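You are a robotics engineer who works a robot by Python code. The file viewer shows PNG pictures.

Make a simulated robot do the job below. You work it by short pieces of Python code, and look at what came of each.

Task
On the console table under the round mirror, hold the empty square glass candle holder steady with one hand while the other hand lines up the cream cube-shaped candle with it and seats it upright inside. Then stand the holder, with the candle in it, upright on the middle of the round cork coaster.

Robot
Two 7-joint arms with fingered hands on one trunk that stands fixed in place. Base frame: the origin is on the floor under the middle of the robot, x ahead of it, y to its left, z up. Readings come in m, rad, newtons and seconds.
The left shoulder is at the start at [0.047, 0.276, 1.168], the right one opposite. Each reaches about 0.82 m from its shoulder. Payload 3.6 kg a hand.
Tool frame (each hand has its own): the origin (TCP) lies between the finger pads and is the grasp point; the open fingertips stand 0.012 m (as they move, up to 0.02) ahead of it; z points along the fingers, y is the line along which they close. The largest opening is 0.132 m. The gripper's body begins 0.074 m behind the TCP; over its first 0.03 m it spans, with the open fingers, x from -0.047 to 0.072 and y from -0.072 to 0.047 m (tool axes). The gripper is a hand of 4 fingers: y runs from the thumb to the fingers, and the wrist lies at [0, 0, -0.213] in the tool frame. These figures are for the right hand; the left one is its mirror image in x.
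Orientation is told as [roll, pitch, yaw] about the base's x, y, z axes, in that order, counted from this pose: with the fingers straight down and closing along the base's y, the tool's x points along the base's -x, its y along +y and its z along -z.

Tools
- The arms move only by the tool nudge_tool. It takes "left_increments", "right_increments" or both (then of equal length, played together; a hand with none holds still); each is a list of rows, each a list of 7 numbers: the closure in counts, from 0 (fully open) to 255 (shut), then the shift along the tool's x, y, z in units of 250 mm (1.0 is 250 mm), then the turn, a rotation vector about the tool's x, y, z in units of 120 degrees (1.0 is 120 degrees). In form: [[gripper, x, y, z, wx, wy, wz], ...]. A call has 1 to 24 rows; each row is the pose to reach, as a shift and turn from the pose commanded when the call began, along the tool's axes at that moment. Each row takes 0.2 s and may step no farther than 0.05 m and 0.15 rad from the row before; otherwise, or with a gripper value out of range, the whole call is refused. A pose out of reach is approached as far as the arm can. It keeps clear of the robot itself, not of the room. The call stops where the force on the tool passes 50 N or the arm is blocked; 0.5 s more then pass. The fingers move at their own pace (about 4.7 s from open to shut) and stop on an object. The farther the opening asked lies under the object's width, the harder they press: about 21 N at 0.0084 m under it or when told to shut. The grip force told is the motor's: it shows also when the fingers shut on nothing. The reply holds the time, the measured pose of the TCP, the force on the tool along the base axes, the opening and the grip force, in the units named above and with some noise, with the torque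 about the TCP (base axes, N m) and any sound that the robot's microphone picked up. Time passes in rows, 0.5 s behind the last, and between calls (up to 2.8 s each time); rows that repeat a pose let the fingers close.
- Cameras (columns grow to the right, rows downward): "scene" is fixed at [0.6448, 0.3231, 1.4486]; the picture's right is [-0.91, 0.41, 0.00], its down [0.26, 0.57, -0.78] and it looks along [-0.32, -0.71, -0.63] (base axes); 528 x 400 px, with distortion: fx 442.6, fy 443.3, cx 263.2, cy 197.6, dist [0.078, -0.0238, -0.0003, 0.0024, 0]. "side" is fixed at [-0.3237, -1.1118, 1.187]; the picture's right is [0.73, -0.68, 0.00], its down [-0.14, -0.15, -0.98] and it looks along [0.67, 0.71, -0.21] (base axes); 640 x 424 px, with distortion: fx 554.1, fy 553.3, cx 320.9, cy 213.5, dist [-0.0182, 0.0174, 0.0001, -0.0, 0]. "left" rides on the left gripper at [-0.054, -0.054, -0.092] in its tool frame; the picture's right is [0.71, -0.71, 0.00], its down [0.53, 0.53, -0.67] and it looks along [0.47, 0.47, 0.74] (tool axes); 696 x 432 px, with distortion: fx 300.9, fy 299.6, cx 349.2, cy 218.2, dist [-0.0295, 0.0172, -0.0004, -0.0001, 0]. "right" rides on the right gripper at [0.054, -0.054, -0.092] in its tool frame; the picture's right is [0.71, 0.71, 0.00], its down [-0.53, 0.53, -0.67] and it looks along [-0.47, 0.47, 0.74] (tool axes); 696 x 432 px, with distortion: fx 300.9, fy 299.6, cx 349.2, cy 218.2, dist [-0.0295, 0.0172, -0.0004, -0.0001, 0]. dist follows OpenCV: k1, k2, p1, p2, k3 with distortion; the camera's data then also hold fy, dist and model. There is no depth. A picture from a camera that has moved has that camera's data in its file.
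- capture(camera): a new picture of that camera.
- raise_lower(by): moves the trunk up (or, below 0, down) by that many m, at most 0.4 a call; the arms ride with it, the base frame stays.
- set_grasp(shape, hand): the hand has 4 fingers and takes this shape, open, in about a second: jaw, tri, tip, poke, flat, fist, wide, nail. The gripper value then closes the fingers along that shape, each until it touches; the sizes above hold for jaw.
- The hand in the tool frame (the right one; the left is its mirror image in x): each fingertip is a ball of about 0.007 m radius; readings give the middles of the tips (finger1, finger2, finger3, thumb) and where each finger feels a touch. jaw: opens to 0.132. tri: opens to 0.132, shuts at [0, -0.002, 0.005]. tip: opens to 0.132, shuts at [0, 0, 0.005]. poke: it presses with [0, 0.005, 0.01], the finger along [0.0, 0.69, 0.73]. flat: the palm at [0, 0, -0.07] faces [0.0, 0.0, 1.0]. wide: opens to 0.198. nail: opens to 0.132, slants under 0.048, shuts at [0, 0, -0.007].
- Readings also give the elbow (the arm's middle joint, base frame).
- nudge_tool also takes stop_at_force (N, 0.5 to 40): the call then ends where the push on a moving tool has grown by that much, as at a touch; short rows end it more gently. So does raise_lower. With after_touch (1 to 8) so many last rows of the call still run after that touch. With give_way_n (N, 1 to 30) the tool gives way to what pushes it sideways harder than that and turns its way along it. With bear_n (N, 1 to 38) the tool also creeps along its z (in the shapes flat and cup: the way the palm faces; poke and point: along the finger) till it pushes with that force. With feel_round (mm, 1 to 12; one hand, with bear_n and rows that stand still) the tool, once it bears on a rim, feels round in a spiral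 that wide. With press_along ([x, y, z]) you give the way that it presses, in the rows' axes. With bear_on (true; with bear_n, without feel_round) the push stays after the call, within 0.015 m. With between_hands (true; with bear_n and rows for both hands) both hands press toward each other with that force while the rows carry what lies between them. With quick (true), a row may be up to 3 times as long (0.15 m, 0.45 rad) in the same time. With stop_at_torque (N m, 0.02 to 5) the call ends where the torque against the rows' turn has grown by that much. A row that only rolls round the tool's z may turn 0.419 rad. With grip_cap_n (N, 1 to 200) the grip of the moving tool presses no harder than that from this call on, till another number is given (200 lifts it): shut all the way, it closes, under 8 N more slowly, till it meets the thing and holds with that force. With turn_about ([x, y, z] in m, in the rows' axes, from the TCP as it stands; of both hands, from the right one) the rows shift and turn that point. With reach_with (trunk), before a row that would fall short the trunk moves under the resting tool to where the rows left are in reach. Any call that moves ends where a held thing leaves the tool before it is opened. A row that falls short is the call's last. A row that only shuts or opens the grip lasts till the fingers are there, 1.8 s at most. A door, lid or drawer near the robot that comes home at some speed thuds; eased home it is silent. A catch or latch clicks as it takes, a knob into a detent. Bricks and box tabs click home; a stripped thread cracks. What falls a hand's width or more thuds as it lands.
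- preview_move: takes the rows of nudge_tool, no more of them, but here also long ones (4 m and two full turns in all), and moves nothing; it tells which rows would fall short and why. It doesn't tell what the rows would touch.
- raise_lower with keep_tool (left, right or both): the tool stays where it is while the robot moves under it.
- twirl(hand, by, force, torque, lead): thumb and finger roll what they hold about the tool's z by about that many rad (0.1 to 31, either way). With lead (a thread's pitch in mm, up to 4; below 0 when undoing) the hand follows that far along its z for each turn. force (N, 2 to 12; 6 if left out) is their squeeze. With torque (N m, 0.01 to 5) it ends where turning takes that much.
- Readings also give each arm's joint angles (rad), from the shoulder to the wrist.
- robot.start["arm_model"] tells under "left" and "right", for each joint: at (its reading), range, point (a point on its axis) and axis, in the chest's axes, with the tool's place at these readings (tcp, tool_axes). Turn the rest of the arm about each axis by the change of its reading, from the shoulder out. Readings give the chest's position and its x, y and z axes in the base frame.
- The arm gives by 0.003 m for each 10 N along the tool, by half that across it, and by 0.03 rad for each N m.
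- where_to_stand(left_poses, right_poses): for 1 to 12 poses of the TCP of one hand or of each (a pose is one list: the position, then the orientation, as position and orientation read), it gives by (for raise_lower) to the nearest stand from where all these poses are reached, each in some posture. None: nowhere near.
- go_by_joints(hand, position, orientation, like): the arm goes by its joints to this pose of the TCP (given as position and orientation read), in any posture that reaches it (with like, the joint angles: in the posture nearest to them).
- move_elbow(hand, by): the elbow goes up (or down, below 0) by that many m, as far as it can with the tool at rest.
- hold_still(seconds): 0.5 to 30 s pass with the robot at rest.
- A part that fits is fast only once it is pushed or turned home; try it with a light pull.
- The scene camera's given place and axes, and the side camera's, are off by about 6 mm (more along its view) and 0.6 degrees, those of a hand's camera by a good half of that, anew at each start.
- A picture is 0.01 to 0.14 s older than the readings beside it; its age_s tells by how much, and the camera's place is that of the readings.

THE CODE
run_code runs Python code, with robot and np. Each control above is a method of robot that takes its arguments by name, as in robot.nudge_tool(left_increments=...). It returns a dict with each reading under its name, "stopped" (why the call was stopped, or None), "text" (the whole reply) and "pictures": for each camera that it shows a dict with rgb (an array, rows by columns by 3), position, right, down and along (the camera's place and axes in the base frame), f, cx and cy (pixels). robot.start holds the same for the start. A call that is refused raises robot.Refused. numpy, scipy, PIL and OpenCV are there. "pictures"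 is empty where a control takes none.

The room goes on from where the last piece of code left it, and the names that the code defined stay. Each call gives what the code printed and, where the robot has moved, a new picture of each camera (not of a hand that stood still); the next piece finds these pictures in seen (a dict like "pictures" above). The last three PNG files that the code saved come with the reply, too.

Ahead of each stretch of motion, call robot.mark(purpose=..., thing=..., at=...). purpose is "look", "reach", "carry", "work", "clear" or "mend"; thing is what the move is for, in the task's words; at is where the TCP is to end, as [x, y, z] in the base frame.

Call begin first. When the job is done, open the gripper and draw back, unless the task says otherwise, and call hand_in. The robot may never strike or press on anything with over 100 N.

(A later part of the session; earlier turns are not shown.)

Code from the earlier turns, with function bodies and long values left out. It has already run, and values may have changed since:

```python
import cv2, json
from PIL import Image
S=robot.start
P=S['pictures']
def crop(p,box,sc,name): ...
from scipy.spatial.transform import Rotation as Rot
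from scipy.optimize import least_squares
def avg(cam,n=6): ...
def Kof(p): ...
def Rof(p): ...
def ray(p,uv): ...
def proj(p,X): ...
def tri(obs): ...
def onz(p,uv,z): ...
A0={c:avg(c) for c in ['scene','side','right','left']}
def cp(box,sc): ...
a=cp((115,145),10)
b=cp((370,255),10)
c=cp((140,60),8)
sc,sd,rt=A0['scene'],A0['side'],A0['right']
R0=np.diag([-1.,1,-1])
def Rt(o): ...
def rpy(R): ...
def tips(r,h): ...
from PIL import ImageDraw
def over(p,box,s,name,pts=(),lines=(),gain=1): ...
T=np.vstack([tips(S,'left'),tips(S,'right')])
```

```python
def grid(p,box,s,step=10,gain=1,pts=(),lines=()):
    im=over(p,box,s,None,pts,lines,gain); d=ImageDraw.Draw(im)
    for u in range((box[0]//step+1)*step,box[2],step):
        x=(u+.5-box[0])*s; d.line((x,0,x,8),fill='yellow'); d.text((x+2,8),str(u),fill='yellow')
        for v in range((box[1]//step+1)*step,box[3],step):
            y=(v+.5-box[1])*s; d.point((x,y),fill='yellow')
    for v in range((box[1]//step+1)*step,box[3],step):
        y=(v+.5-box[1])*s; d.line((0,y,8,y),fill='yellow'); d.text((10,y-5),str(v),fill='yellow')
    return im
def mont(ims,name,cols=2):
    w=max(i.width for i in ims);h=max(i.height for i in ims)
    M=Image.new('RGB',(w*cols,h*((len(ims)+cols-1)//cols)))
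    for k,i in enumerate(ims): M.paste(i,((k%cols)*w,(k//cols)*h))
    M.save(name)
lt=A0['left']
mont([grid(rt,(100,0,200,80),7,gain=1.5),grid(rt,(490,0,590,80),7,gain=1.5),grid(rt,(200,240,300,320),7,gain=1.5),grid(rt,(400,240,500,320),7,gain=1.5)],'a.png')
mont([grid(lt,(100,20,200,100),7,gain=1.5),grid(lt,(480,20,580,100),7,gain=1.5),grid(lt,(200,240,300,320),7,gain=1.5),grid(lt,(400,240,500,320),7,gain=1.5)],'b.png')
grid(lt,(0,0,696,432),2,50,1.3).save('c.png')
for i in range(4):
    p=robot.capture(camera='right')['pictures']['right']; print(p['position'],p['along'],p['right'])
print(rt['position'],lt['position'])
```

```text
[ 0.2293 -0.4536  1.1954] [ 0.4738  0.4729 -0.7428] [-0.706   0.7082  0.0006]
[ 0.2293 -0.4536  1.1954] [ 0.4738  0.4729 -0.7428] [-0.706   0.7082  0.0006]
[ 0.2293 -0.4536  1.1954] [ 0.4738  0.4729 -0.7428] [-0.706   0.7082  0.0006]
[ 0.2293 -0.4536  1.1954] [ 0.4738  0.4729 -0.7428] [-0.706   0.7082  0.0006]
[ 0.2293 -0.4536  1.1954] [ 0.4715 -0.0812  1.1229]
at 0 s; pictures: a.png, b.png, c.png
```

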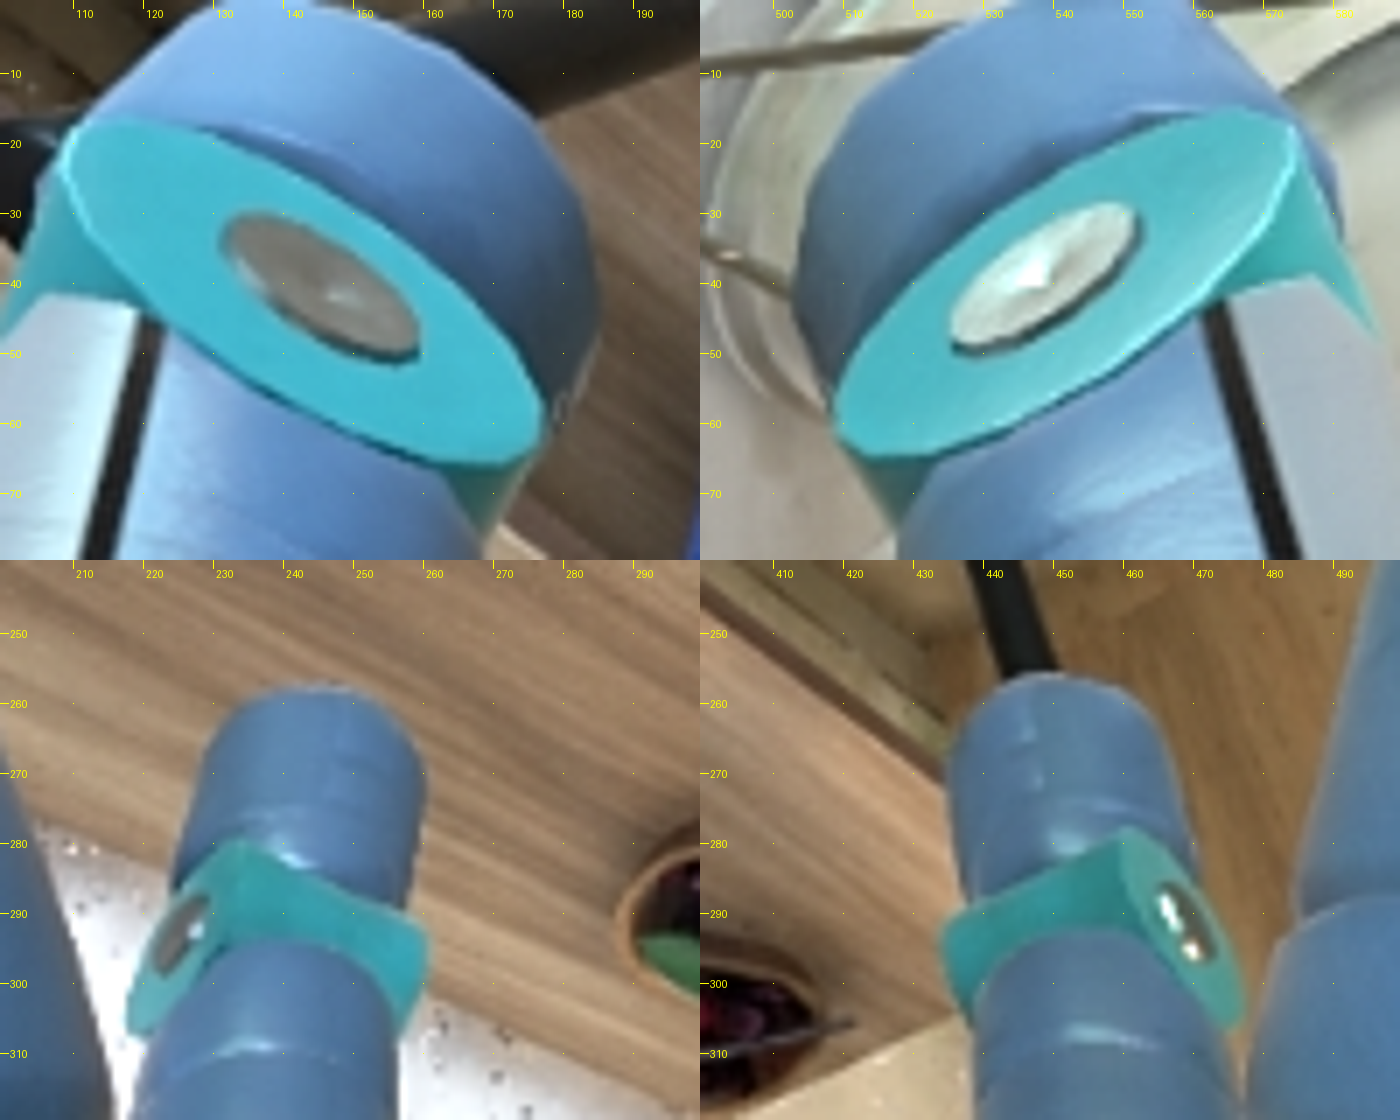

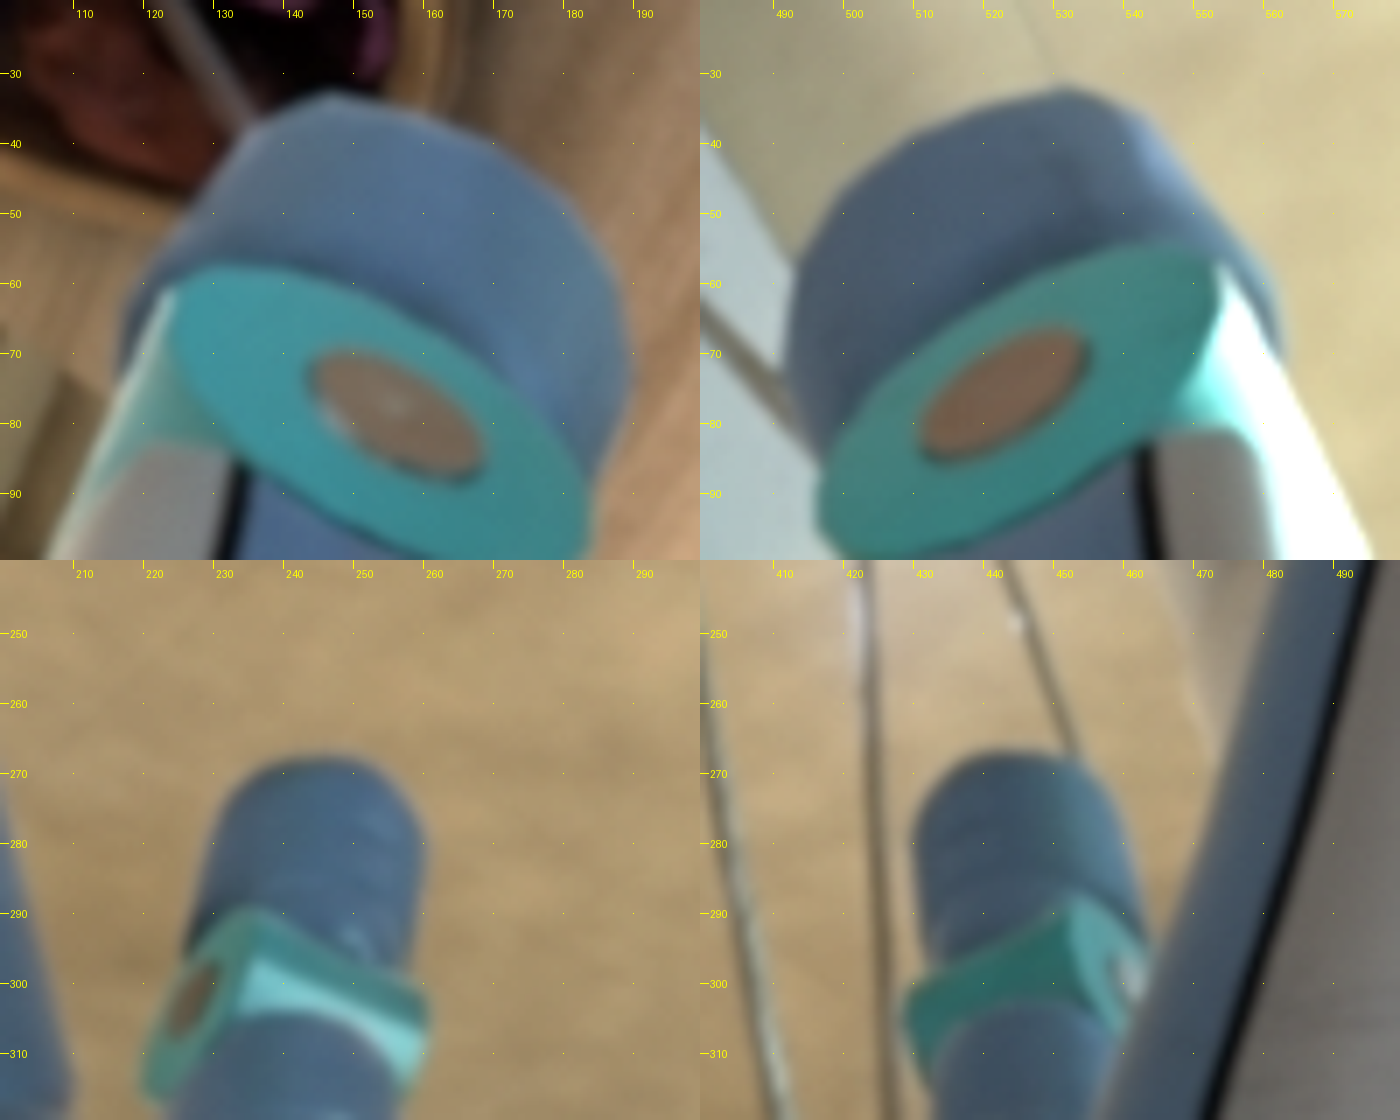

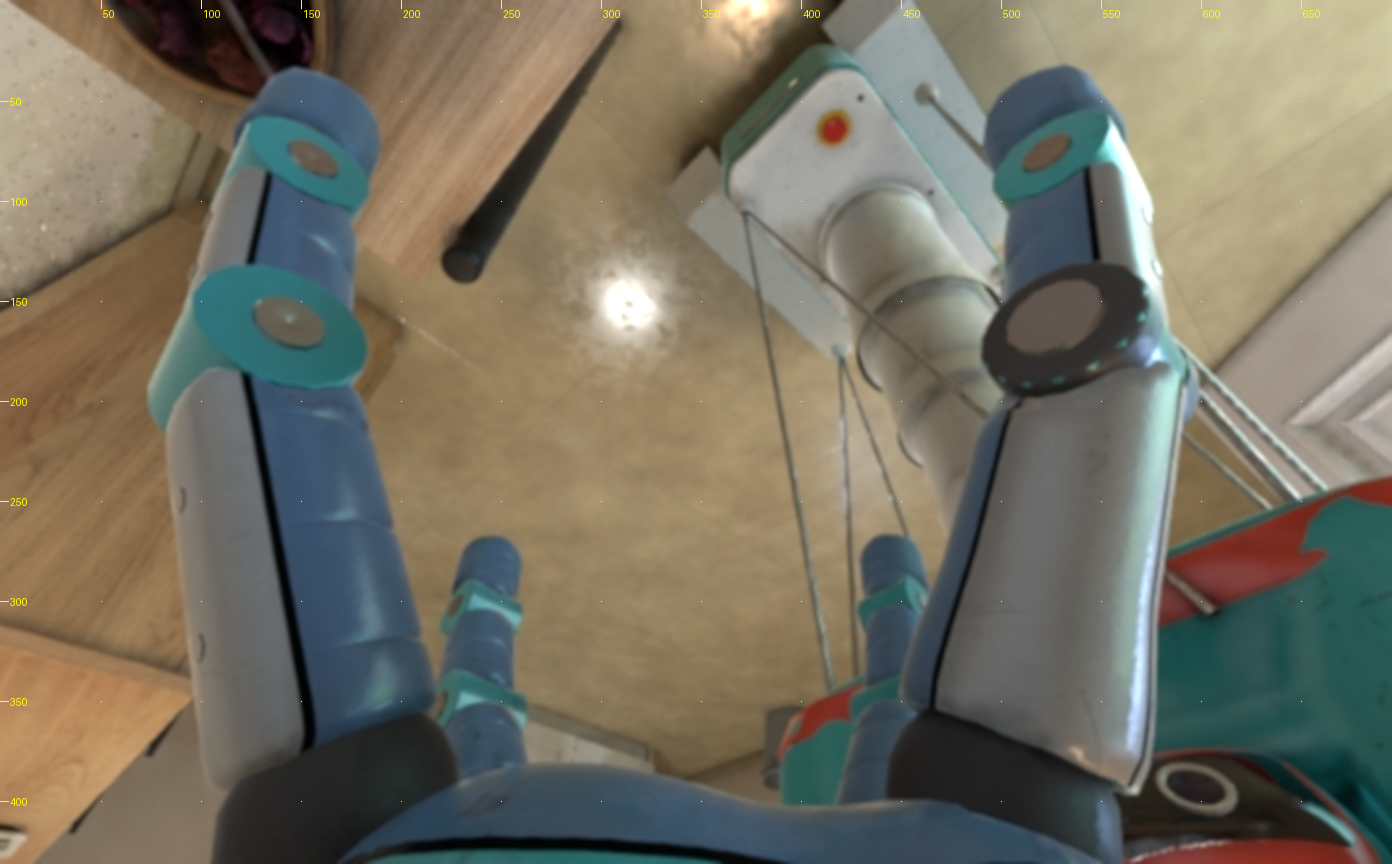

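```python
CAMS=['scene','side','right','left']
for k in CAMS: A0[k]['name']=k
def corr(p,c):
    q=dict(p); R=Rof(p); q['position']=np.array(p['position'])+R.T@c[:3]
    R2=Rot.from_rotvec(c[3:]).as_matrix()@R; q['right'],q['down'],q['along']=R2; return q
def toolcam(h):
    p=A0[h]; R=Rt(S[h+'_orientation']); q=dict(p); m=1 if h=='right' else -1
    q['position']=np.array([0.054*m,-0.054,-0.092])
    al=np.array([-0.4735*m,0.4735,0.7427]); r=np.array([0.7071,0.7071*m,0]); q['right']=r;q['along']=al;q['down']=np.cross(al,r)
    print(h,R.T@(p['position']-S[h+'_position']),R.T@p['along'],R.T@p['right']); return q
TC={h:toolcam(h) for h in ['right','left']}
s3=cp((0,0),3);s2=cp((0,0),2);d4=cp((200,130),4);s5=cp((220,40),5);d9=cp((190,110),9)
PTS={
'wick':[(sc,a(604,465)),(sd,b(297,240)),(rt,c(381,492))],
'c1':[(sc,a(672,397)),(sd,b(312,290)),(rt,c(315,310))],
'c2':[(sc,a(725,495)),(sd,b(148,243)),(rt,c(560,490))],
'c3':[(sc,a(548,540)),(sd,b(283,195)),(rt,c(448,655))],
'c4':[(sc,a(498,435)),(sd,b(445,240))],
'c2b':[(sc,a(738,607)),(sd,b(143,413)),(rt,c(640,402))],
'c1b':[(sd,b(308,472)),(rt,c(408,220))],
'h1':[(sc,a(408,212)),(sd,b(765,262))],'h2':[(sc,a(445,330)),(sd,b(560,195))],
'h3':[(sc,a(215,370)),(sd,b(730,145))],'h4':[(sc,a(192,248)),(sd,b(932,207))],
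'estop':[(rt,s2(917,121)),(lt,s2(833,129))],'dot':[(rt,s2(894,98)),(lt,s2(860,98))],
'anc1':[(rt,s2(968,204)),(lt,s2(745,208))],'anc2':[(rt,s2(905,26)),(lt,s2(927,93)),(sc,s3(1067,1175))],
'postFL':[(lt,s2(460,262)),(sd,d4(77,413))],'postFR':[(sc,a(600,228)),(sd,b(675,490))],
'coaster':[(sc,s3(646,979)),(sd,d4(383,496)),(rt,s2(721,495))],
'bowl':[(sd,d4(390,918)),(rt,s2(717,389))],
'cornerFR':[(sc,a(512,207)),(sd,d4(1072,782))],
'postBL':[(rt,s2(679,697)),(sd,d4(484,332))],
'vase':[(sc,s3(73,569)),(sd,d4(1060,284))],
}
KN=[(sc,T[0],s5(179,1164)),(sc,T[1],s5(593,1281)),(sc,T[2],s5(677,991)),(sc,T[6],s5(98,217)),(sc,T[7],s5(200,116)),
(sd,T[0],d9(621,452)),(sd,T[1],d9(238,450)),(sd,T[2],d9(147,501)),(sd,T[3],d9(562,502)),(sd,T[4],d9(603,345)),(sd,T[5],d9(682,295)),(sd,T[7],d9(1193,350))]
TIP={'f1':[0.073,0,0.005],'f2':[0,0.073,0.005],'f3':[-0.073,0,0.005],'th':[0,-0.073,0.005]}
OUT={'right':{'th':[(160,5),(175,16),(183,30)],'f1':[(525,4),(511,15),(504,30)],'f3':[(229,266),(235,259.5),(245,257.5),(256,261.5),(260.3,270)],'f2':[(434.5,269),(438.5,259.5),(448,255.6),(459,257.7),(465.3,264)]},
'left':{'f1':[(147,32.5),(167,39),(180,48),(187.5,60)],'th':[(532,32),(510,39),(499,47),(493,59)],'f2':[(230.5,274),(236,269),(246,267.2),(256,271.5),(260.3,280)],'f3':[(430,279),(433.5,270.5),(443,266.5),(453,268),(458.7,275)]}}
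PIN={'right':{'th':(145.5,40.2),'f1':(538.6,38.8),'f3':(225.3,293),'f2':(469.2,291)},'left':{'f1':(156,78.7),'th':(522.7,76),'f2':(227,302.2),'f3':(461,301)}}
def BA(verbose=True):
    names=list(PTS); x0=np.concatenate([np.zeros(24),[0.008,0.071,0.009,-0.01]]+[tri(PTS[n])[0] for n in names])
    def res(x,show=False):
        C={k:x[6*i:6*i+6] for i,k in enumerate(CAMS)}; r=[]
        for k in CAMS:
            s=1 if k in('scene','side') else .6
            r+=list(C[k]/np.array([.006,.006,.01,.0105,.0105,.0105])/s)
        rad,rho,w,ze=x[24:28]; r+=[(rad-.008)/.001,(rho-.071)/.003]
        for h in ['right','left']:
            q=corr(TC[h],C[h]); m=np.array([1 if h=='right' else -1,1,1])
            for f,L in OUT[h].items():
                for uv in L:
                    o,d=ray(q,uv); v=np.array(TIP[f])*m-o; r.append((np.linalg.norm(np.cross(v,d))-rad)/.0007)
            pp={'f1':(rho,-w,ze),'th':(w,-rho,ze),'f2':(w,rho,ze),'f3':(-rho,-w,ze)}
            for f,uv in PIN[h].items():
                e=proj(q,np.array(pp[f])*m)[0]-uv; r+=list(e/.7)
                if show: print(h,f,e.round(1),end=';')
        for p,X,uv in KN:
            e=proj(corr(p,C[p['name']]),X)[0]-uv; r+=list(e/.7)
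            if show: print(p['name'],e.round(1),end=';')
        for i,n in enumerate(names):
            X=x[28+3*i:31+3*i]; es=[proj(corr(p,C[p['name']]),X)[0]-uv for p,uv in PTS[n]]
            for e in es: r+=list(e/.6)
            if show: print('\n',n,X,[e.round(1) for e in es],end='')
        return np.array(r)
    s=least_squares(res,x0,loss='soft_l1',x_scale=0.01); 
    if verbose: res(s.x,True); print('\n',s.x[:24].reshape(4,6),s.x[24:28])
    return {k:s.x[6*i:6*i+6] for i,k in enumerate(CAMS)},{n:s.x[28+3*i:31+3*i] for i,n in enumerate(names)}
CC,XX=BA()
```

```text
right [ 0.0542 -0.0548 -0.0901] [-0.475   0.4709  0.7433] [0.7053 0.7089 0.0015]
left [-0.0535 -0.0536 -0.0921] [0.471  0.4745 0.7436] [ 0.7087 -0.7055  0.0012]
right th [0.2 0.6];right f1 [ 0.6 -0.2];right f3 [-0.3 -0.5];right f2 [-0.8 -0.2];left f1 [-0.1 -1.1];left th [-0.4  0.4];left f2 [0.1 0.3];left f3 [0.5 0.3];scene [ 0.1 -0.3];scene [-0.1  0. ];scene [-0.3  1.2];scene [ 0.8 -0.4];scene [-0.5 -0.4];side [-0.5 -0.2];side [-0.2 -0. ];side [ 0.1 -0.1];side [-0.2  0. ];side [ 0.8 -0.1];side [ 0.2 -0.1];side [-0.3  0. ];
 wick [ 0.4847 -0.4777  0.8366] [array([0.3, 0. ]), array([0. , 0.2]), array([-0.1,  0.2])]
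 c1 [ 0.4644 -0.4971  0.8365] [array([-0.2, -0.1]), array([-0.2,  0.1]), array([0., 0.])]
 c2 [ 0.4646 -0.4578  0.8363] [array([-0.3, -0.2]), array([ 0.2, -0.1]), array([ 0.3, -0.1])]
 c3 [ 0.5039 -0.4577  0.8362] [array([-0.1, -0. ]), array([-0.5,  0.2]), array([-0.2,  0.1])]
 c4 [ 0.5041 -0.498   0.8373] [array([-0.1, -0.1]), array([-0.1,  0.1])]
 c2b [ 0.4641 -0.4573  0.802 ] [array([0.1, 0.7]), array([-0.2, -0.4]), array([-0.3, -0.1])]
 c1b [ 0.464  -0.4979  0.8005] [array([-0.2,  0.1]), array([-0.1,  0.1])]
 h1 [ 0.5034 -0.5707  0.8518] [array([0., 0.]), array([ 0., -0.])]
 h2 [ 0.5077 -0.5218  0.8515] [array([-0.1, -0. ]), array([-0.,  0.])]
 h3 [ 0.5576 -0.5262  0.8517] [array([0.2, 0.2]), array([ 0.2, -0.1])]
 h4 [ 0.5521 -0.575   0.8523] [array([0.1, 0.1]), array([ 0.1, -0.1])]
 estop [ 0.1754 -0.0499  0.2348] [array([0., 0.]), array([-0., -0.])]
 dot [ 0.1814 -0.0986  0.2341] [array([0.5, 0. ]), array([-0.1, -0.4])]
 anc1 [0.185  0.1043 0.2515] [array([-0.1, -0. ]), array([0. , 0.1])]
 anc2 [ 0.124  -0.1639  0.2369] [array([-0.1,  0. ]), array([0., 0.]), array([0.1, 0. ])]
 postFL [0.4581 0.1057 0.8227] [array([0. , 0.1]), array([0.2, 0.1])]
 postFR [ 0.4562 -0.5857  0.8247] [array([0.1, 0.1]), array([ 0.1, -0. ])]
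 coaster [ 0.5197 -0.1319  0.8029] [array([-0. , -0.2]), array([0.2, 0.8]), array([0.3, 0.4])]
 bowl [ 0.6105 -0.0304  0.4567] [array([ 0.1, -0. ]), array([ 0.1, -0. ])]
 cornerFR [ 0.4663 -0.6423  0.799 ] [array([-0.1, -0.1]), array([-0.1,  0.1])]
 postBL [0.8228 0.0996 0.8252] [array([ 0.1, -0. ]), array([ 0.1, -0. ])]
 vase [ 0.7565 -0.4431  0.9499] [array([0.1, 0.1]), array([ 0.2, -0.2])]
 [[-0.0038  0.0012  0.0119 -0.0099 -0.0169 -0.0002]
 [-0.0013 -0.0008  0.0007  0.0088 -0.0052  0.0019]
 [ 0.0011  0.0035  0.0084 -0.0014 -0.0012 -0.0065]
 [ 0.002  -0.0026  0.0034 -0.0004 -0.0024 -0.0044]] [ 0.0078  0.0689  0.0068 -0.012 ]
at 0 s; pictures: none, as the robot has not moved
```

```python
def C(p): return corr(p,CC[p['name']])
csc,csd,crt=C(sc),C(sd),C(rt)
print('glass vase neck',tri([(csc,s3(143,415)),(csd,d4(1197,240))]))
print('glass vase belly',tri([(csc,s3(195,580)),(csd,d4(1178,520))]), 'r', 105/4/554*np.linalg.norm(np.array([.7,-.53,.86])-csd['position']))
print('wall',onz(csc,s3(700,800),0),onz(csc,s3(728,792),0))
print('tray',[onz(csc,s3(*q),0.825).round(3) for q in [(232,1140),(300,1048),(440,1080),(560,1190)]])
# coaster outline
def mask_fit(p,z,box):
    im=cv2.GaussianBlur(p['rgb'],(3,3),0); hsv=cv2.cvtColor(im,cv2.COLOR_RGB2HSV)[box[1]:box[3],box[0]:box[2]]
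    s=cv2.resize(hsv[...,1],None,fx=4,fy=4,interpolation=cv2.INTER_CUBIC); t,m=cv2.threshold(s,0,255,cv2.THRESH_OTSU)
    cs=max(cv2.findContours(m,cv2.RETR_EXTERNAL,cv2.CHAIN_APPROX_NONE)[0],key=cv2.contourArea)[::6,0]
    W=np.array([onz(p,(box[0]+(u+.5)/4-.5,box[1]+(v+.5)/4-.5),z)[:2] for u,v in cs])
    f=least_squares(lambda x:np.linalg.norm(W-x[:2],axis=1)-x[2],[.52,-.13,.05],loss='cauchy',f_scale=.001); return f.x,np.median(abs(f.fun))
for z in (0.800,0.803,0.806): print(z,mask_fit(csc,z,(178,295,252,360)),mask_fit(crt,z,(328,222,394,272)))
def boxl(cx,cy,yaw,w,z0,z1):
    R=Rot.from_euler('z',yaw).as_matrix(); q=[R@np.array([sx*w/2,sy*w/2,0])+[cx,cy,0] for sx,sy in[(-1,-1),(-1,1),(1,1),(1,-1),(-1,-1)]]
    return [[v+[0,0,z0] for v in q],[v+[0,0,z1] for v in q]]+[[v+[0,0,z0],v+[0,0,z1]] for v in q[:4]]
sd2=avg('side',16); sd2['name']='side'
im=sd2['rgb'][262:312,418:470].astype(float); im=np.clip((im-im.mean())*3+128,0,255).astype(np.uint8)
Image.fromarray(im).resize((52*18,50*18),Image.BICUBIC).save('a.png')
from scipy.interpolate import CubicSpline, PchipInterpolator
CMD={h:(np.array(S[h+'_position']),Rt([0,0,0])) for h in['left','right']}
GR={'left':0,'right':0}
def g_of(o): return float(np.clip(255*(1-o/0.132),0,255))
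def rows_of(h,poses,base=None):
    p0,Rc=base or CMD[h]
    return [[float(g)]+list(Rc.T@(p-p0)/0.25)+list(Rot.from_matrix(Rc.T@R).as_rotvec()/np.radians(120)) for p,R,g in poses]
def bez(P,t):
    P=[np.array(q,float) for q in P]
    while len(P)>1: P=[(1-t)*u+t*v for u,v in zip(P,P[1:])]
    return P[0]
def ease(t,k=.25):
    t=min(max(t,0),1); v=1/(1-k)
    return v*t*t/(2*k) if t<k else (1-v*(1-t)**2/(2*k) if t>1-k else v*(t-k/2))
def path(h,ctrl,R1,g,n,rs=(0,1),base=None):
    p0,Rc=base or CMD[h]; rv=Rot.from_matrix(Rc.T@R1).as_rotvec()
    ts=np.linspace(0,1,300); B=np.array([bez([p0]+list(ctrl),t) for t in ts]); L=np.r_[0,np.cumsum(np.linalg.norm(np.diff(B,axis=0),axis=1))]+ts*1e-9
    out=[]
    for i in range(1,n+1):
        t=np.interp(ease(i/n)*L[-1],L,ts); e=ease((i/n-rs[0])/(rs[1]-rs[0]))
        out.append((bez([p0]+list(ctrl),t),Rc@Rot.from_rotvec(rv*e).as_matrix(),g))
    return out
def Rleft(head,tilt=0):
    z=np.array([np.cos(head)*np.cos(tilt),np.sin(head)*np.cos(tilt),-np.sin(tilt)]); s=np.array([-np.sin(head),np.cos(head),0]); d=np.cross(s,z)
    return np.array([(s+d)/2**.5,(s-d)/2**.5,z]).T
RL=Rleft(np.radians(-45)); print(RL,np.linalg.det(RL),rpy(RL))
HS=np.array([0.52,-0.24,0.8])
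pl=HS+[0,0,0.068]-RL[:,2]*0.005
pa=path('left',[[0.42,-0.10,0.98],pl-RL[:,2]*0.06+[0,0,0.01]],RL,g_of(.11),18)
pb=path('left',[pl],RL,g_of(.11),3,base=pa[-1][:2]); pc=path('left',[pl+[0,0.108,0.01]],RL,g_of(.11),3,base=pb[-1][:2])
print(robot.preview_move(left_increments=rows_of('left',pa+pb+pc))['text'])
Ry=lambda d:Rt([0,0,np.radians(d)])
pr=[(np.array(p),Ry(y),90) for p,y in [([.53,-.548,.905],-5),([.53,-.548,.84],-5),([.54,-.53,.92],-5),([.52,-.24,.9],45),([.52,-.24,.84],45),([.52,-.24,.92],45),([.484,-.478,.9],0),([.484,-.478,.837],0)]]
print(robot.preview_move(right_increments=rows_of('right',pr))['text'])
```

```text
glass vase neck (array([ 0.703 , -0.5502,  0.9901]), [array([-2.1, -2.5]), array([-1.8,  2.3])])
glass vase belly (array([ 0.7039, -0.5543,  0.8466]), [array([0.1, 0.1]), array([ 0.1, -0.1])]) r 0.05789309011152121
wall [ 0.1858 -0.9477 -0.    ] [ 0.1425 -0.9453 -0.    ]
tray [array([ 0.736, -0.116,  0.825]), array([ 0.699, -0.153,  0.825]), array([ 0.639, -0.104,  0.825]), array([ 0.601, -0.024,  0.825])]
0.8 (array([ 0.5218, -0.1323,  0.0538]), np.float64(0.001564076526870701)) (array([ 0.522 , -0.128 ,  0.0518]), np.float64(0.0014627383337619052))
0.803 (array([ 0.5223, -0.1302,  0.0535]), np.float64(0.0015564642961087179)) (array([ 0.5198, -0.1304,  0.0514]), np.float64(0.0014475762777799508))
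0.806 (array([ 0.5229, -0.1281,  0.0533]), np.float64(0.0015492715476470263)) (array([ 0.5176, -0.1329,  0.051 ]), np.float64(0.001432472638608906))
[[ 0.5     0.5     0.7071]
 [ 0.5     0.5    -0.7071]
 [-0.7071  0.7071 -0.    ]] 0.9999999999999999 [ 1.5708 -0.7854 -2.3562]
left hand would fall short: row 13, 14, 15, 16, 17, 18, 19, 20, 21, 22, 23, 24 (row 13: the arm would meet the robot's body; short by 0.017 m and 0.14 rad; another posture of the arm reaches the last pose; with reach_with the robot looks for a place from which the rows are in reach)
left fingertips at the last pose, as now bent (base frame): [[0.483, -0.169, 0.931], [0.556, -0.096, 0.931], [0.556, -0.096, 0.828], [0.483, -0.169, 0.828]]
every row is in reach
right fingertips at the last pose, as now bent (base frame): [[0.411, -0.477, 0.833], [0.483, -0.405, 0.833], [0.555, -0.477, 0.832], [0.483, -0.55, 0.832]]
at 0 s; pictures: scene, side, a.png
```

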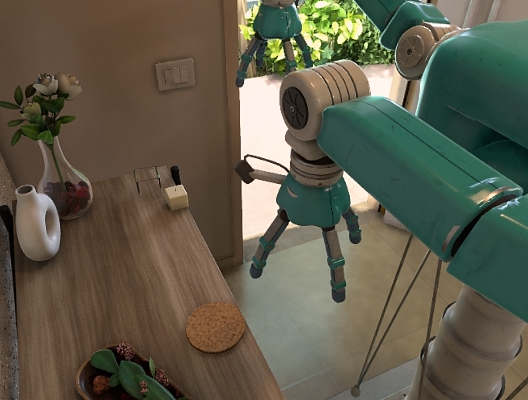

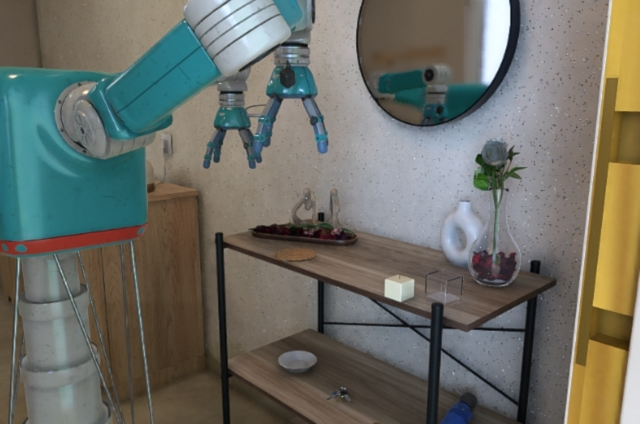

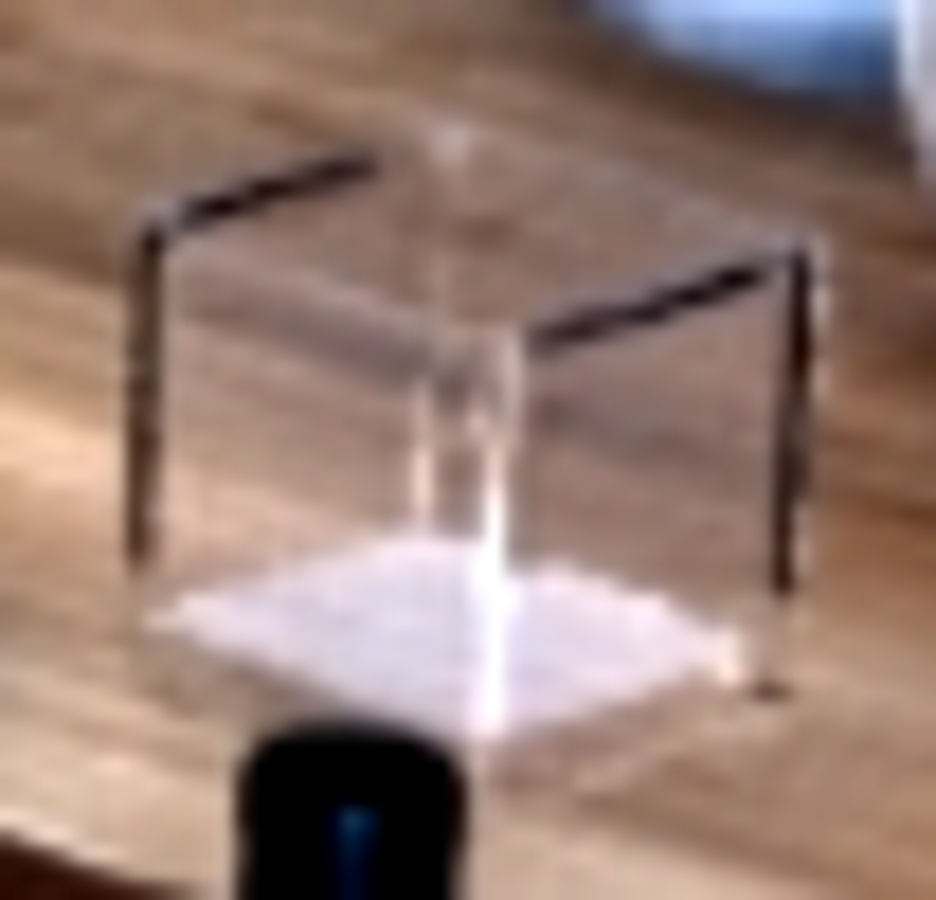

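```python
def wpath(h,p1,R1,g,n,mid=(0,0,0),base=None,L=0.213):
    p0,Rc=base or CMD[h]; w0=p0-Rc[:,2]*L; w1=np.array(p1)-R1[:,2]*L
    return [(p+R[:,2]*L,R,gg) for p,R,gg in path(h,[(w0+w1)/2+mid,w1],R1,g,n,base=(w0,Rc))]
for hs in ([0.52,-0.24],[0.54,-0.225],[0.52,-0.03]):
  for hd in (-30,-45,-55,-65,-75):
    RL=Rleft(np.radians(hd)); pl=np.array(hs+[0.868])-RL[:,2]*0.005
    pa=wpath('left',pl-RL[:,2]*0.05+[0,0,0.02],RL,40,14,mid=(0.03,0,0))
    pb=path('left',[pl],RL,40,3,base=pa[-1][:2]); pc=path('left',[np.array([0.52,-0.131,0.872])-RL[:,2]*0.005],RL,40,3,base=pb[-1][:2])
    pd=path('left',[pc[-1][0]-RL[:,2]*0.05+[0,0,.05]],RL,40,3,base=pc[-1][:2])
    print(hs,hd,robot.preview_move(left_increments=rows_of('left',pa+pb+pc+pd))['text'].split('\n')[0])
```

```text
[0.52, -0.24] -30 left hand would fall short: row 10, 11, 12, 13, 14, 15, 16, 17, 18, 19, 20, 21, 22, 23 (row 10: the arm would meet the robot's body; short by 0.011 m and 0.07 rad; another posture of the arm reaches the last pose; with reach_with the robot looks for a place from which the rows are in reach)
[0.52, -0.24] -45 left hand would fall short: row 10, 11, 12, 13, 14, 15, 16, 17, 18, 19, 20, 21, 22, 23 (row 10: the arm would meet the robot's body; short by 0.02 m and 0.175 rad; another posture of the arm reaches the last pose; with reach_with the robot looks for a place from which the rows are in reach)
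[0.52, -0.24] -55 left hand would fall short: row 9, 10, 11, 12, 13, 14, 15, 16, 17, 18, 19, 20, 21, 22, 23 (row 9: joint 5 at its end (1 is at the shoulder); short by 0.011 m and 0.105 rad; another posture of the arm reaches the last pose; with reach_with the robot looks for a place from which the rows are in reach)
[0.52, -0.24] -65 left hand would fall short: row 9, 10, 11, 12, 13, 14, 15, 16, 17, 18, 19, 20, 21, 22, 23 (row 9: joint 5 at its end (1 is at the shoulder); short by 0.012 m and 0.105 rad; another posture of the arm reaches the last pose; with reach_with the robot looks for a place from which the rows are in reach)
[0.52, -0.24] -75 every row is in reach
[0.54, -0.225] -30 left hand would fall short: row 10, 11, 12, 13, 14, 15, 16, 17, 18, 19, 20, 21, 22, 23 (row 10: the arm would meet the robot's body; short by 0.005 m and 0.035 rad; another posture of the arm reaches the last pose; with reach_with the robot looks for a place from which the rows are in reach)
[0.54, -0.225] -45 left hand would fall short: row 10, 11, 12, 13, 14, 15, 16, 17, 18, 19, 20, 21, 22, 23 (row 10: the arm would meet the robot's body; short by 0.02 m and 0.175 rad; another posture of the arm reaches the last pose; with reach_with the robot looks for a place from which the rows are in reach)
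[0.54, -0.225] -55 left hand would fall short: row 9, 10, 11, 12, 13, 14, 15, 16, 17, 18, 19, 20, 21, 22, 23 (row 9: joint 5 at its end (1 is at the shoulder); short by 0.01 m and 0.105 rad; another posture of the arm reaches the last pose; with reach_with the robot looks for a place from which the rows are in reach)
[0.54, -0.225] -65 left hand would fall short: row 9, 10, 11, 12, 13, 14, 15 (row 9: joint 5 at its end (1 is at the shoulder); short by 0.008 m and 0.087 rad; another posture of the arm reaches the last pose; with reach_with the robot looks for a place from which the rows are in reach)
[0.54, -0.225] -75 every row is in reach
[0.52, -0.03] -30 left hand would fall short: row 10, 11, 12, 13, 14, 15, 16, 17, 18, 19, 20, 21, 22, 23 (row 10: the arm would meet the robot's body; short by 0.008 m and 0.122 rad; another posture of the arm reaches the last pose; with reach_with the robot looks for a place from which the rows are in reach)
[0.52, -0.03] -45 left hand would fall short: row 9, 10, 11, 12, 13, 14, 15, 16, 17, 18, 19, 20, 21, 22, 23 (row 9: joint 5 at its end (1 is at the shoulder); short by 0.006 m and 0.175 rad; another posture of the arm reaches the last pose; with reach_with the robot looks for a place from which the rows are in reach)
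[0.52, -0.03] -55 left hand would fall short: row 9, 10, 11, 12, 13, 14, 15, 16, 17, 18, 19, 20, 21, 22, 23 (row 9: joint 5 at its end (1 is at the shoulder); short by 0.006 m and 0.175 rad; another posture of the arm reaches the last pose; with reach_with the robot looks for a place from which the rows are in reach)
[0.52, -0.03] -65 every row is in reach
[0.52, -0.03] -75 every row is in reach
at 0 s; pictures: scene, side
```

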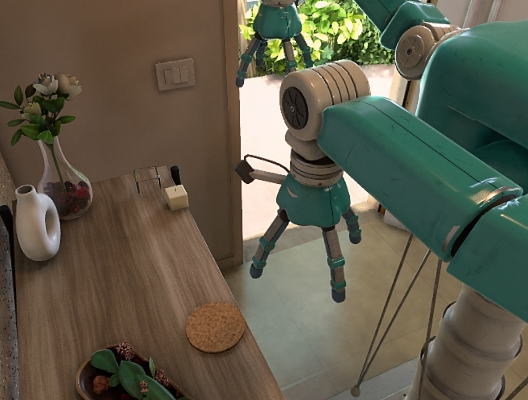

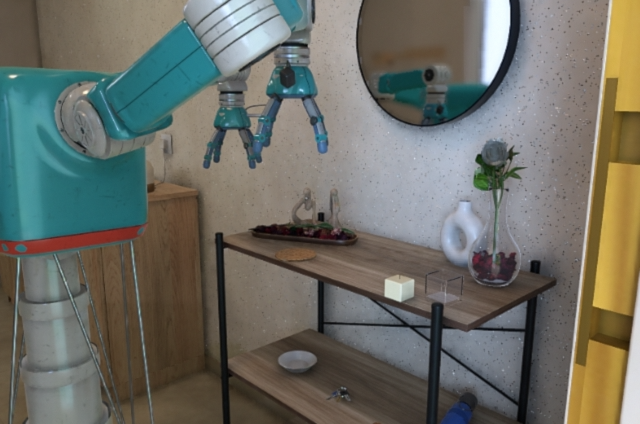

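```python
AM=S['arm_model']
def fk(h,q,r=S):
    m=AM[h]; R=np.eye(3); t=np.zeros(3); pts=[]
    for i in range(7):
        p=np.array(m['point'][i]); ax=np.array(m['axis'][i]); ax=ax/np.linalg.norm(ax); pts.append(R@p+t)
        Ri=Rot.from_rotvec(ax*(q[i]-m['at'][i])).as_matrix(); t=t+R@(p-Ri@p); R=R@Ri
    Cx=np.array(r['chest axes']).T; c0=np.array(r['chest position'])
    return c0+Cx@(R@m['tcp']+t),Cx@R@np.array(m['tool_axes']).T,np.array([c0+Cx@p for p in pts])
print(fk('left',S['left_joint angles']))
def ik(h,p,R,q0,w=0.003,r=S,elbow=None):
    lo,hi=np.array(AM[h]['range']).T
    def f(q):
        P_,R_,J=fk(h,q,r); e=[P_-p,0.3*Rot.from_matrix(R_.T@R).as_rotvec(),w*(q-q0)]
        if elbow is not None: e.append([0.2*(J[3,2]-elbow)])
        return np.concatenate(e)
    s=least_squares(f,np.clip(q0,lo+.05,hi-.05),bounds=(lo+.03,hi-.03)); return s.x,np.linalg.norm(s.fun[:6])
qL0=np.array(S['left_joint angles'])
for hd in (-45,-55,-65,-75):
    RL=Rleft(np.radians(hd)); pl=np.array([.52,-.24,0.868])-RL[:,2]*0.005
    pre=pl-RL[:,2]*0.05+[0,0,0.02]
    for el in (1.04,1.0):
        q1,e=ik('left',pre,RL,np.array([1.1,0.1,-1.2,1.0,-1.45,-0.5,-0.8]),elbow=el)
        pa=[fk('left',qL0+(q1-qL0)*ease(i/14))[:2]+(40,) for i in range(1,15)]
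        pb=path('left',[pl],RL,40,3,base=pa[-1][:2]); pc=path('left',[np.array([0.52,-0.131,0.872])-RL[:,2]*0.005],RL,40,3,base=pb[-1][:2])
        pd=path('left',[pc[-1][0]-RL[:,2]*0.05+[0,0,.05]],RL,40,3,base=pc[-1][:2])
        print(hd,el,q1.round(2),round(e,4),fk('left',q1)[2][[3,5]].round(3).tolist(),robot.preview_move(left_increments=rows_of('left',pa+pb+pc+pd))['text'].split('\n')[0])
```

```text
(array([ 0.4173, -0.0279,  1.0338]), array([[-1.    , -0.    , -0.0009],
       [-0.    ,  1.    ,  0.0012],
       [ 0.0009,  0.0012, -1.    ]]), array([[ 0.0264,  0.2141,  1.1478],
       [ 0.047 ,  0.2754,  1.1692],
       [ 0.1397,  0.2773,  1.1814],
       [ 0.3565,  0.2528,  1.2124],
       [ 0.3956,  0.1654,  1.2257],
       [ 0.4175, -0.0281,  1.2466],
       [ 0.4175, -0.0281,  1.1916]]))
-45 1.04 [ 0.33 -0.37 -0.58  1.26 -2.83  0.13 -2.79] 0.0041 [[0.123, 0.148, 0.88], [0.335, -0.05, 0.886]] left hand would fall short: row 11, 12, 13, 14, 15, 16, 17, 18, 19, 20, 21, 22, 23 (row 11: the arm would meet the robot's body; short by 0.01 m and 0.122 rad; another posture of the arm reaches the last pose; with reach_with the robot looks for a place from which the rows are in reach)
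-45 1.0 [ 0.32 -0.37 -0.58  1.26 -2.83  0.13 -2.8 ] 0.0036 [[0.122, 0.148, 0.88], [0.334, -0.05, 0.886]] left hand would fall short: row 11, 12, 13, 14, 15, 16, 17, 18, 19, 20, 21, 22, 23 (row 11: the arm would meet the robot's body; short by 0.01 m and 0.122 rad; another posture of the arm reaches the last pose; with reach_with the robot looks for a place from which the rows are in reach)
-55 1.04 [ 0.59 -0.1  -0.82  1.25 -2.83  0.08 -2.32] 0.0054 [[0.202, 0.213, 0.893], [0.372, -0.021, 0.888]] left hand would fall short: row 15, 16, 17, 18 (row 15: the arm would meet the robot's body; short by 0.008 m and 0.0 rad; another posture of the arm reaches the last pose; with reach_with the robot looks for a place from which the rows are in reach)
-55 1.0 [ 0.58 -0.1  -0.81  1.25 -2.83  0.08 -2.33] 0.004 [[0.199, 0.213, 0.891], [0.371, -0.021, 0.888]] left hand would fall short: row 15, 16, 17, 18 (row 15: the arm would meet the robot's body; short by 0.01 m and 0.0 rad; another posture of the arm reaches the last pose; with reach_with the robot looks for a place from which the rows are in reach)
-65 1.04 [ 1.27  0.16 -1.75  1.19 -1.32 -0.58 -2.74] 0.0002 [[0.332, 0.238, 1.04], [0.407, 0.003, 0.888]] every row is in reach
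-65 1.0 [ 1.11  0.17 -1.51  1.19 -1.52 -0.4  -2.8 ] 0.0003 [[0.314, 0.253, 1.0], [0.407, 0.003, 0.888]] every row is in reach
-75 1.04 [ 1.27  0.15 -1.73  1.02 -1.92 -0.55 -2.15] 0.0001 [[0.332, 0.235, 1.039], [0.451, 0.019, 0.888]] every row is in reach
-75 1.0 [ 1.11  0.15 -1.44  1.02 -2.43 -0.4  -1.93] 0.0 [[0.314, 0.248, 1.001], [0.451, 0.019, 0.888]] every row is in reach
at 0 s; pictures: scene, side
```

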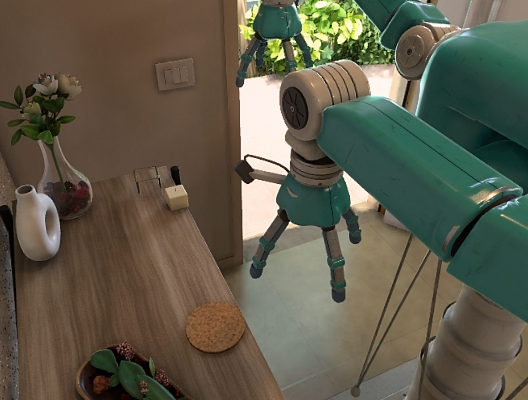

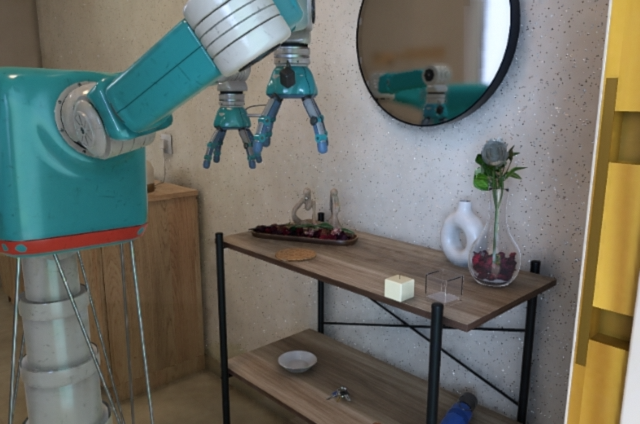

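```python
LOG=[]
def show(r,hs=('right','left')):
    print('stopped:',r['stopped'])
    for l in r['text'].split('\n'):
        if any(l.startswith(h) for h in hs) or not(l.startswith('left') or l.startswith('right') or l.startswith('chest axes') or l.startswith('trunk')): print(l)
def go(right=None,left=None,**kw):
    A={}
    for h,ps in(('right',right),('left',left)):
        if ps: A[h+'_increments']=rows_of(h,ps)
    r=robot.nudge_tool(**A,**kw); LOG.append(r)
    for h,ps in(('right',right),('left',left)):
        if ps:
            GR[h]=ps[-1][2]; CMD[h]=(np.array(ps[-1][0]),ps[-1][1])
            print(h,'err',np.array(r[h+'_position'])-CMD[h][0],Rot.from_matrix(Rt(r[h+'_orientation'])@CMD[h][1].T).as_rotvec())
    show(r,[h for h,ps in(('right',right),('left',left)) if ps]); return r
H0=np.array([0.5302,-0.5484])
robot.mark(purpose='reach',thing='square glass candle holder',at=[*H0,0.84])
r=go(right=path('right',[[0.50,-0.535,1.02],[*H0,0.895]],Ry(-5),g_of(0.10),13))
r1=r; B1=avg('right'); B1['name']='right'
print(B1['position'],B1['age_s'])
grid(C(B1),(0,0,696,432),2,50,1.3).save('a.png')
grid(C(B1),(250,50,450,250),6,10,1.5,lines=boxl(*H0,np.radians(-5),0.052,0.8,0.852)).save('b.png')
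grid(C(B1),(250,50,450,250),6,10,1.7).save('c.png')
```

```text
right err [ 0.0007 -0.0004 -0.0006] [ 0.0014  0.0049 -0.0017]
stopped: None
time: 4.5
right_position: [0.5309, -0.5488, 0.8944]
right_orientation: [0.001, 0.005, -0.089]
right_contact_force: [-0.5, 0.4, 0.6]
right_torque: [0.04, 0.01, 0.0]
right_opening: 0.0962
right_finger_force: 0.3
right_shape: jaw
right_fingertips: [[0.056, 0.0, 0.0054], [0.0001, 0.0559, 0.0054], [-0.0556, -0.0002, 0.0045], [-0.0003, -0.0571, 0.0047]]
right_joint angles: [0.939, 1.082, -0.634, 0.969, -1.88, 1.653, 1.637]
right_elbow: [0.2447, -0.5154, 1.0976]
right joints allow a turn about the tool's z of: [1.396, -4.538]
chest position: [0.0075, -0.0005, 1.1473]
[ 0.4713 -0.5962  0.9862] 0.105
at 4 s; pictures: scene, right, side, a.png, b.png, c.png
```

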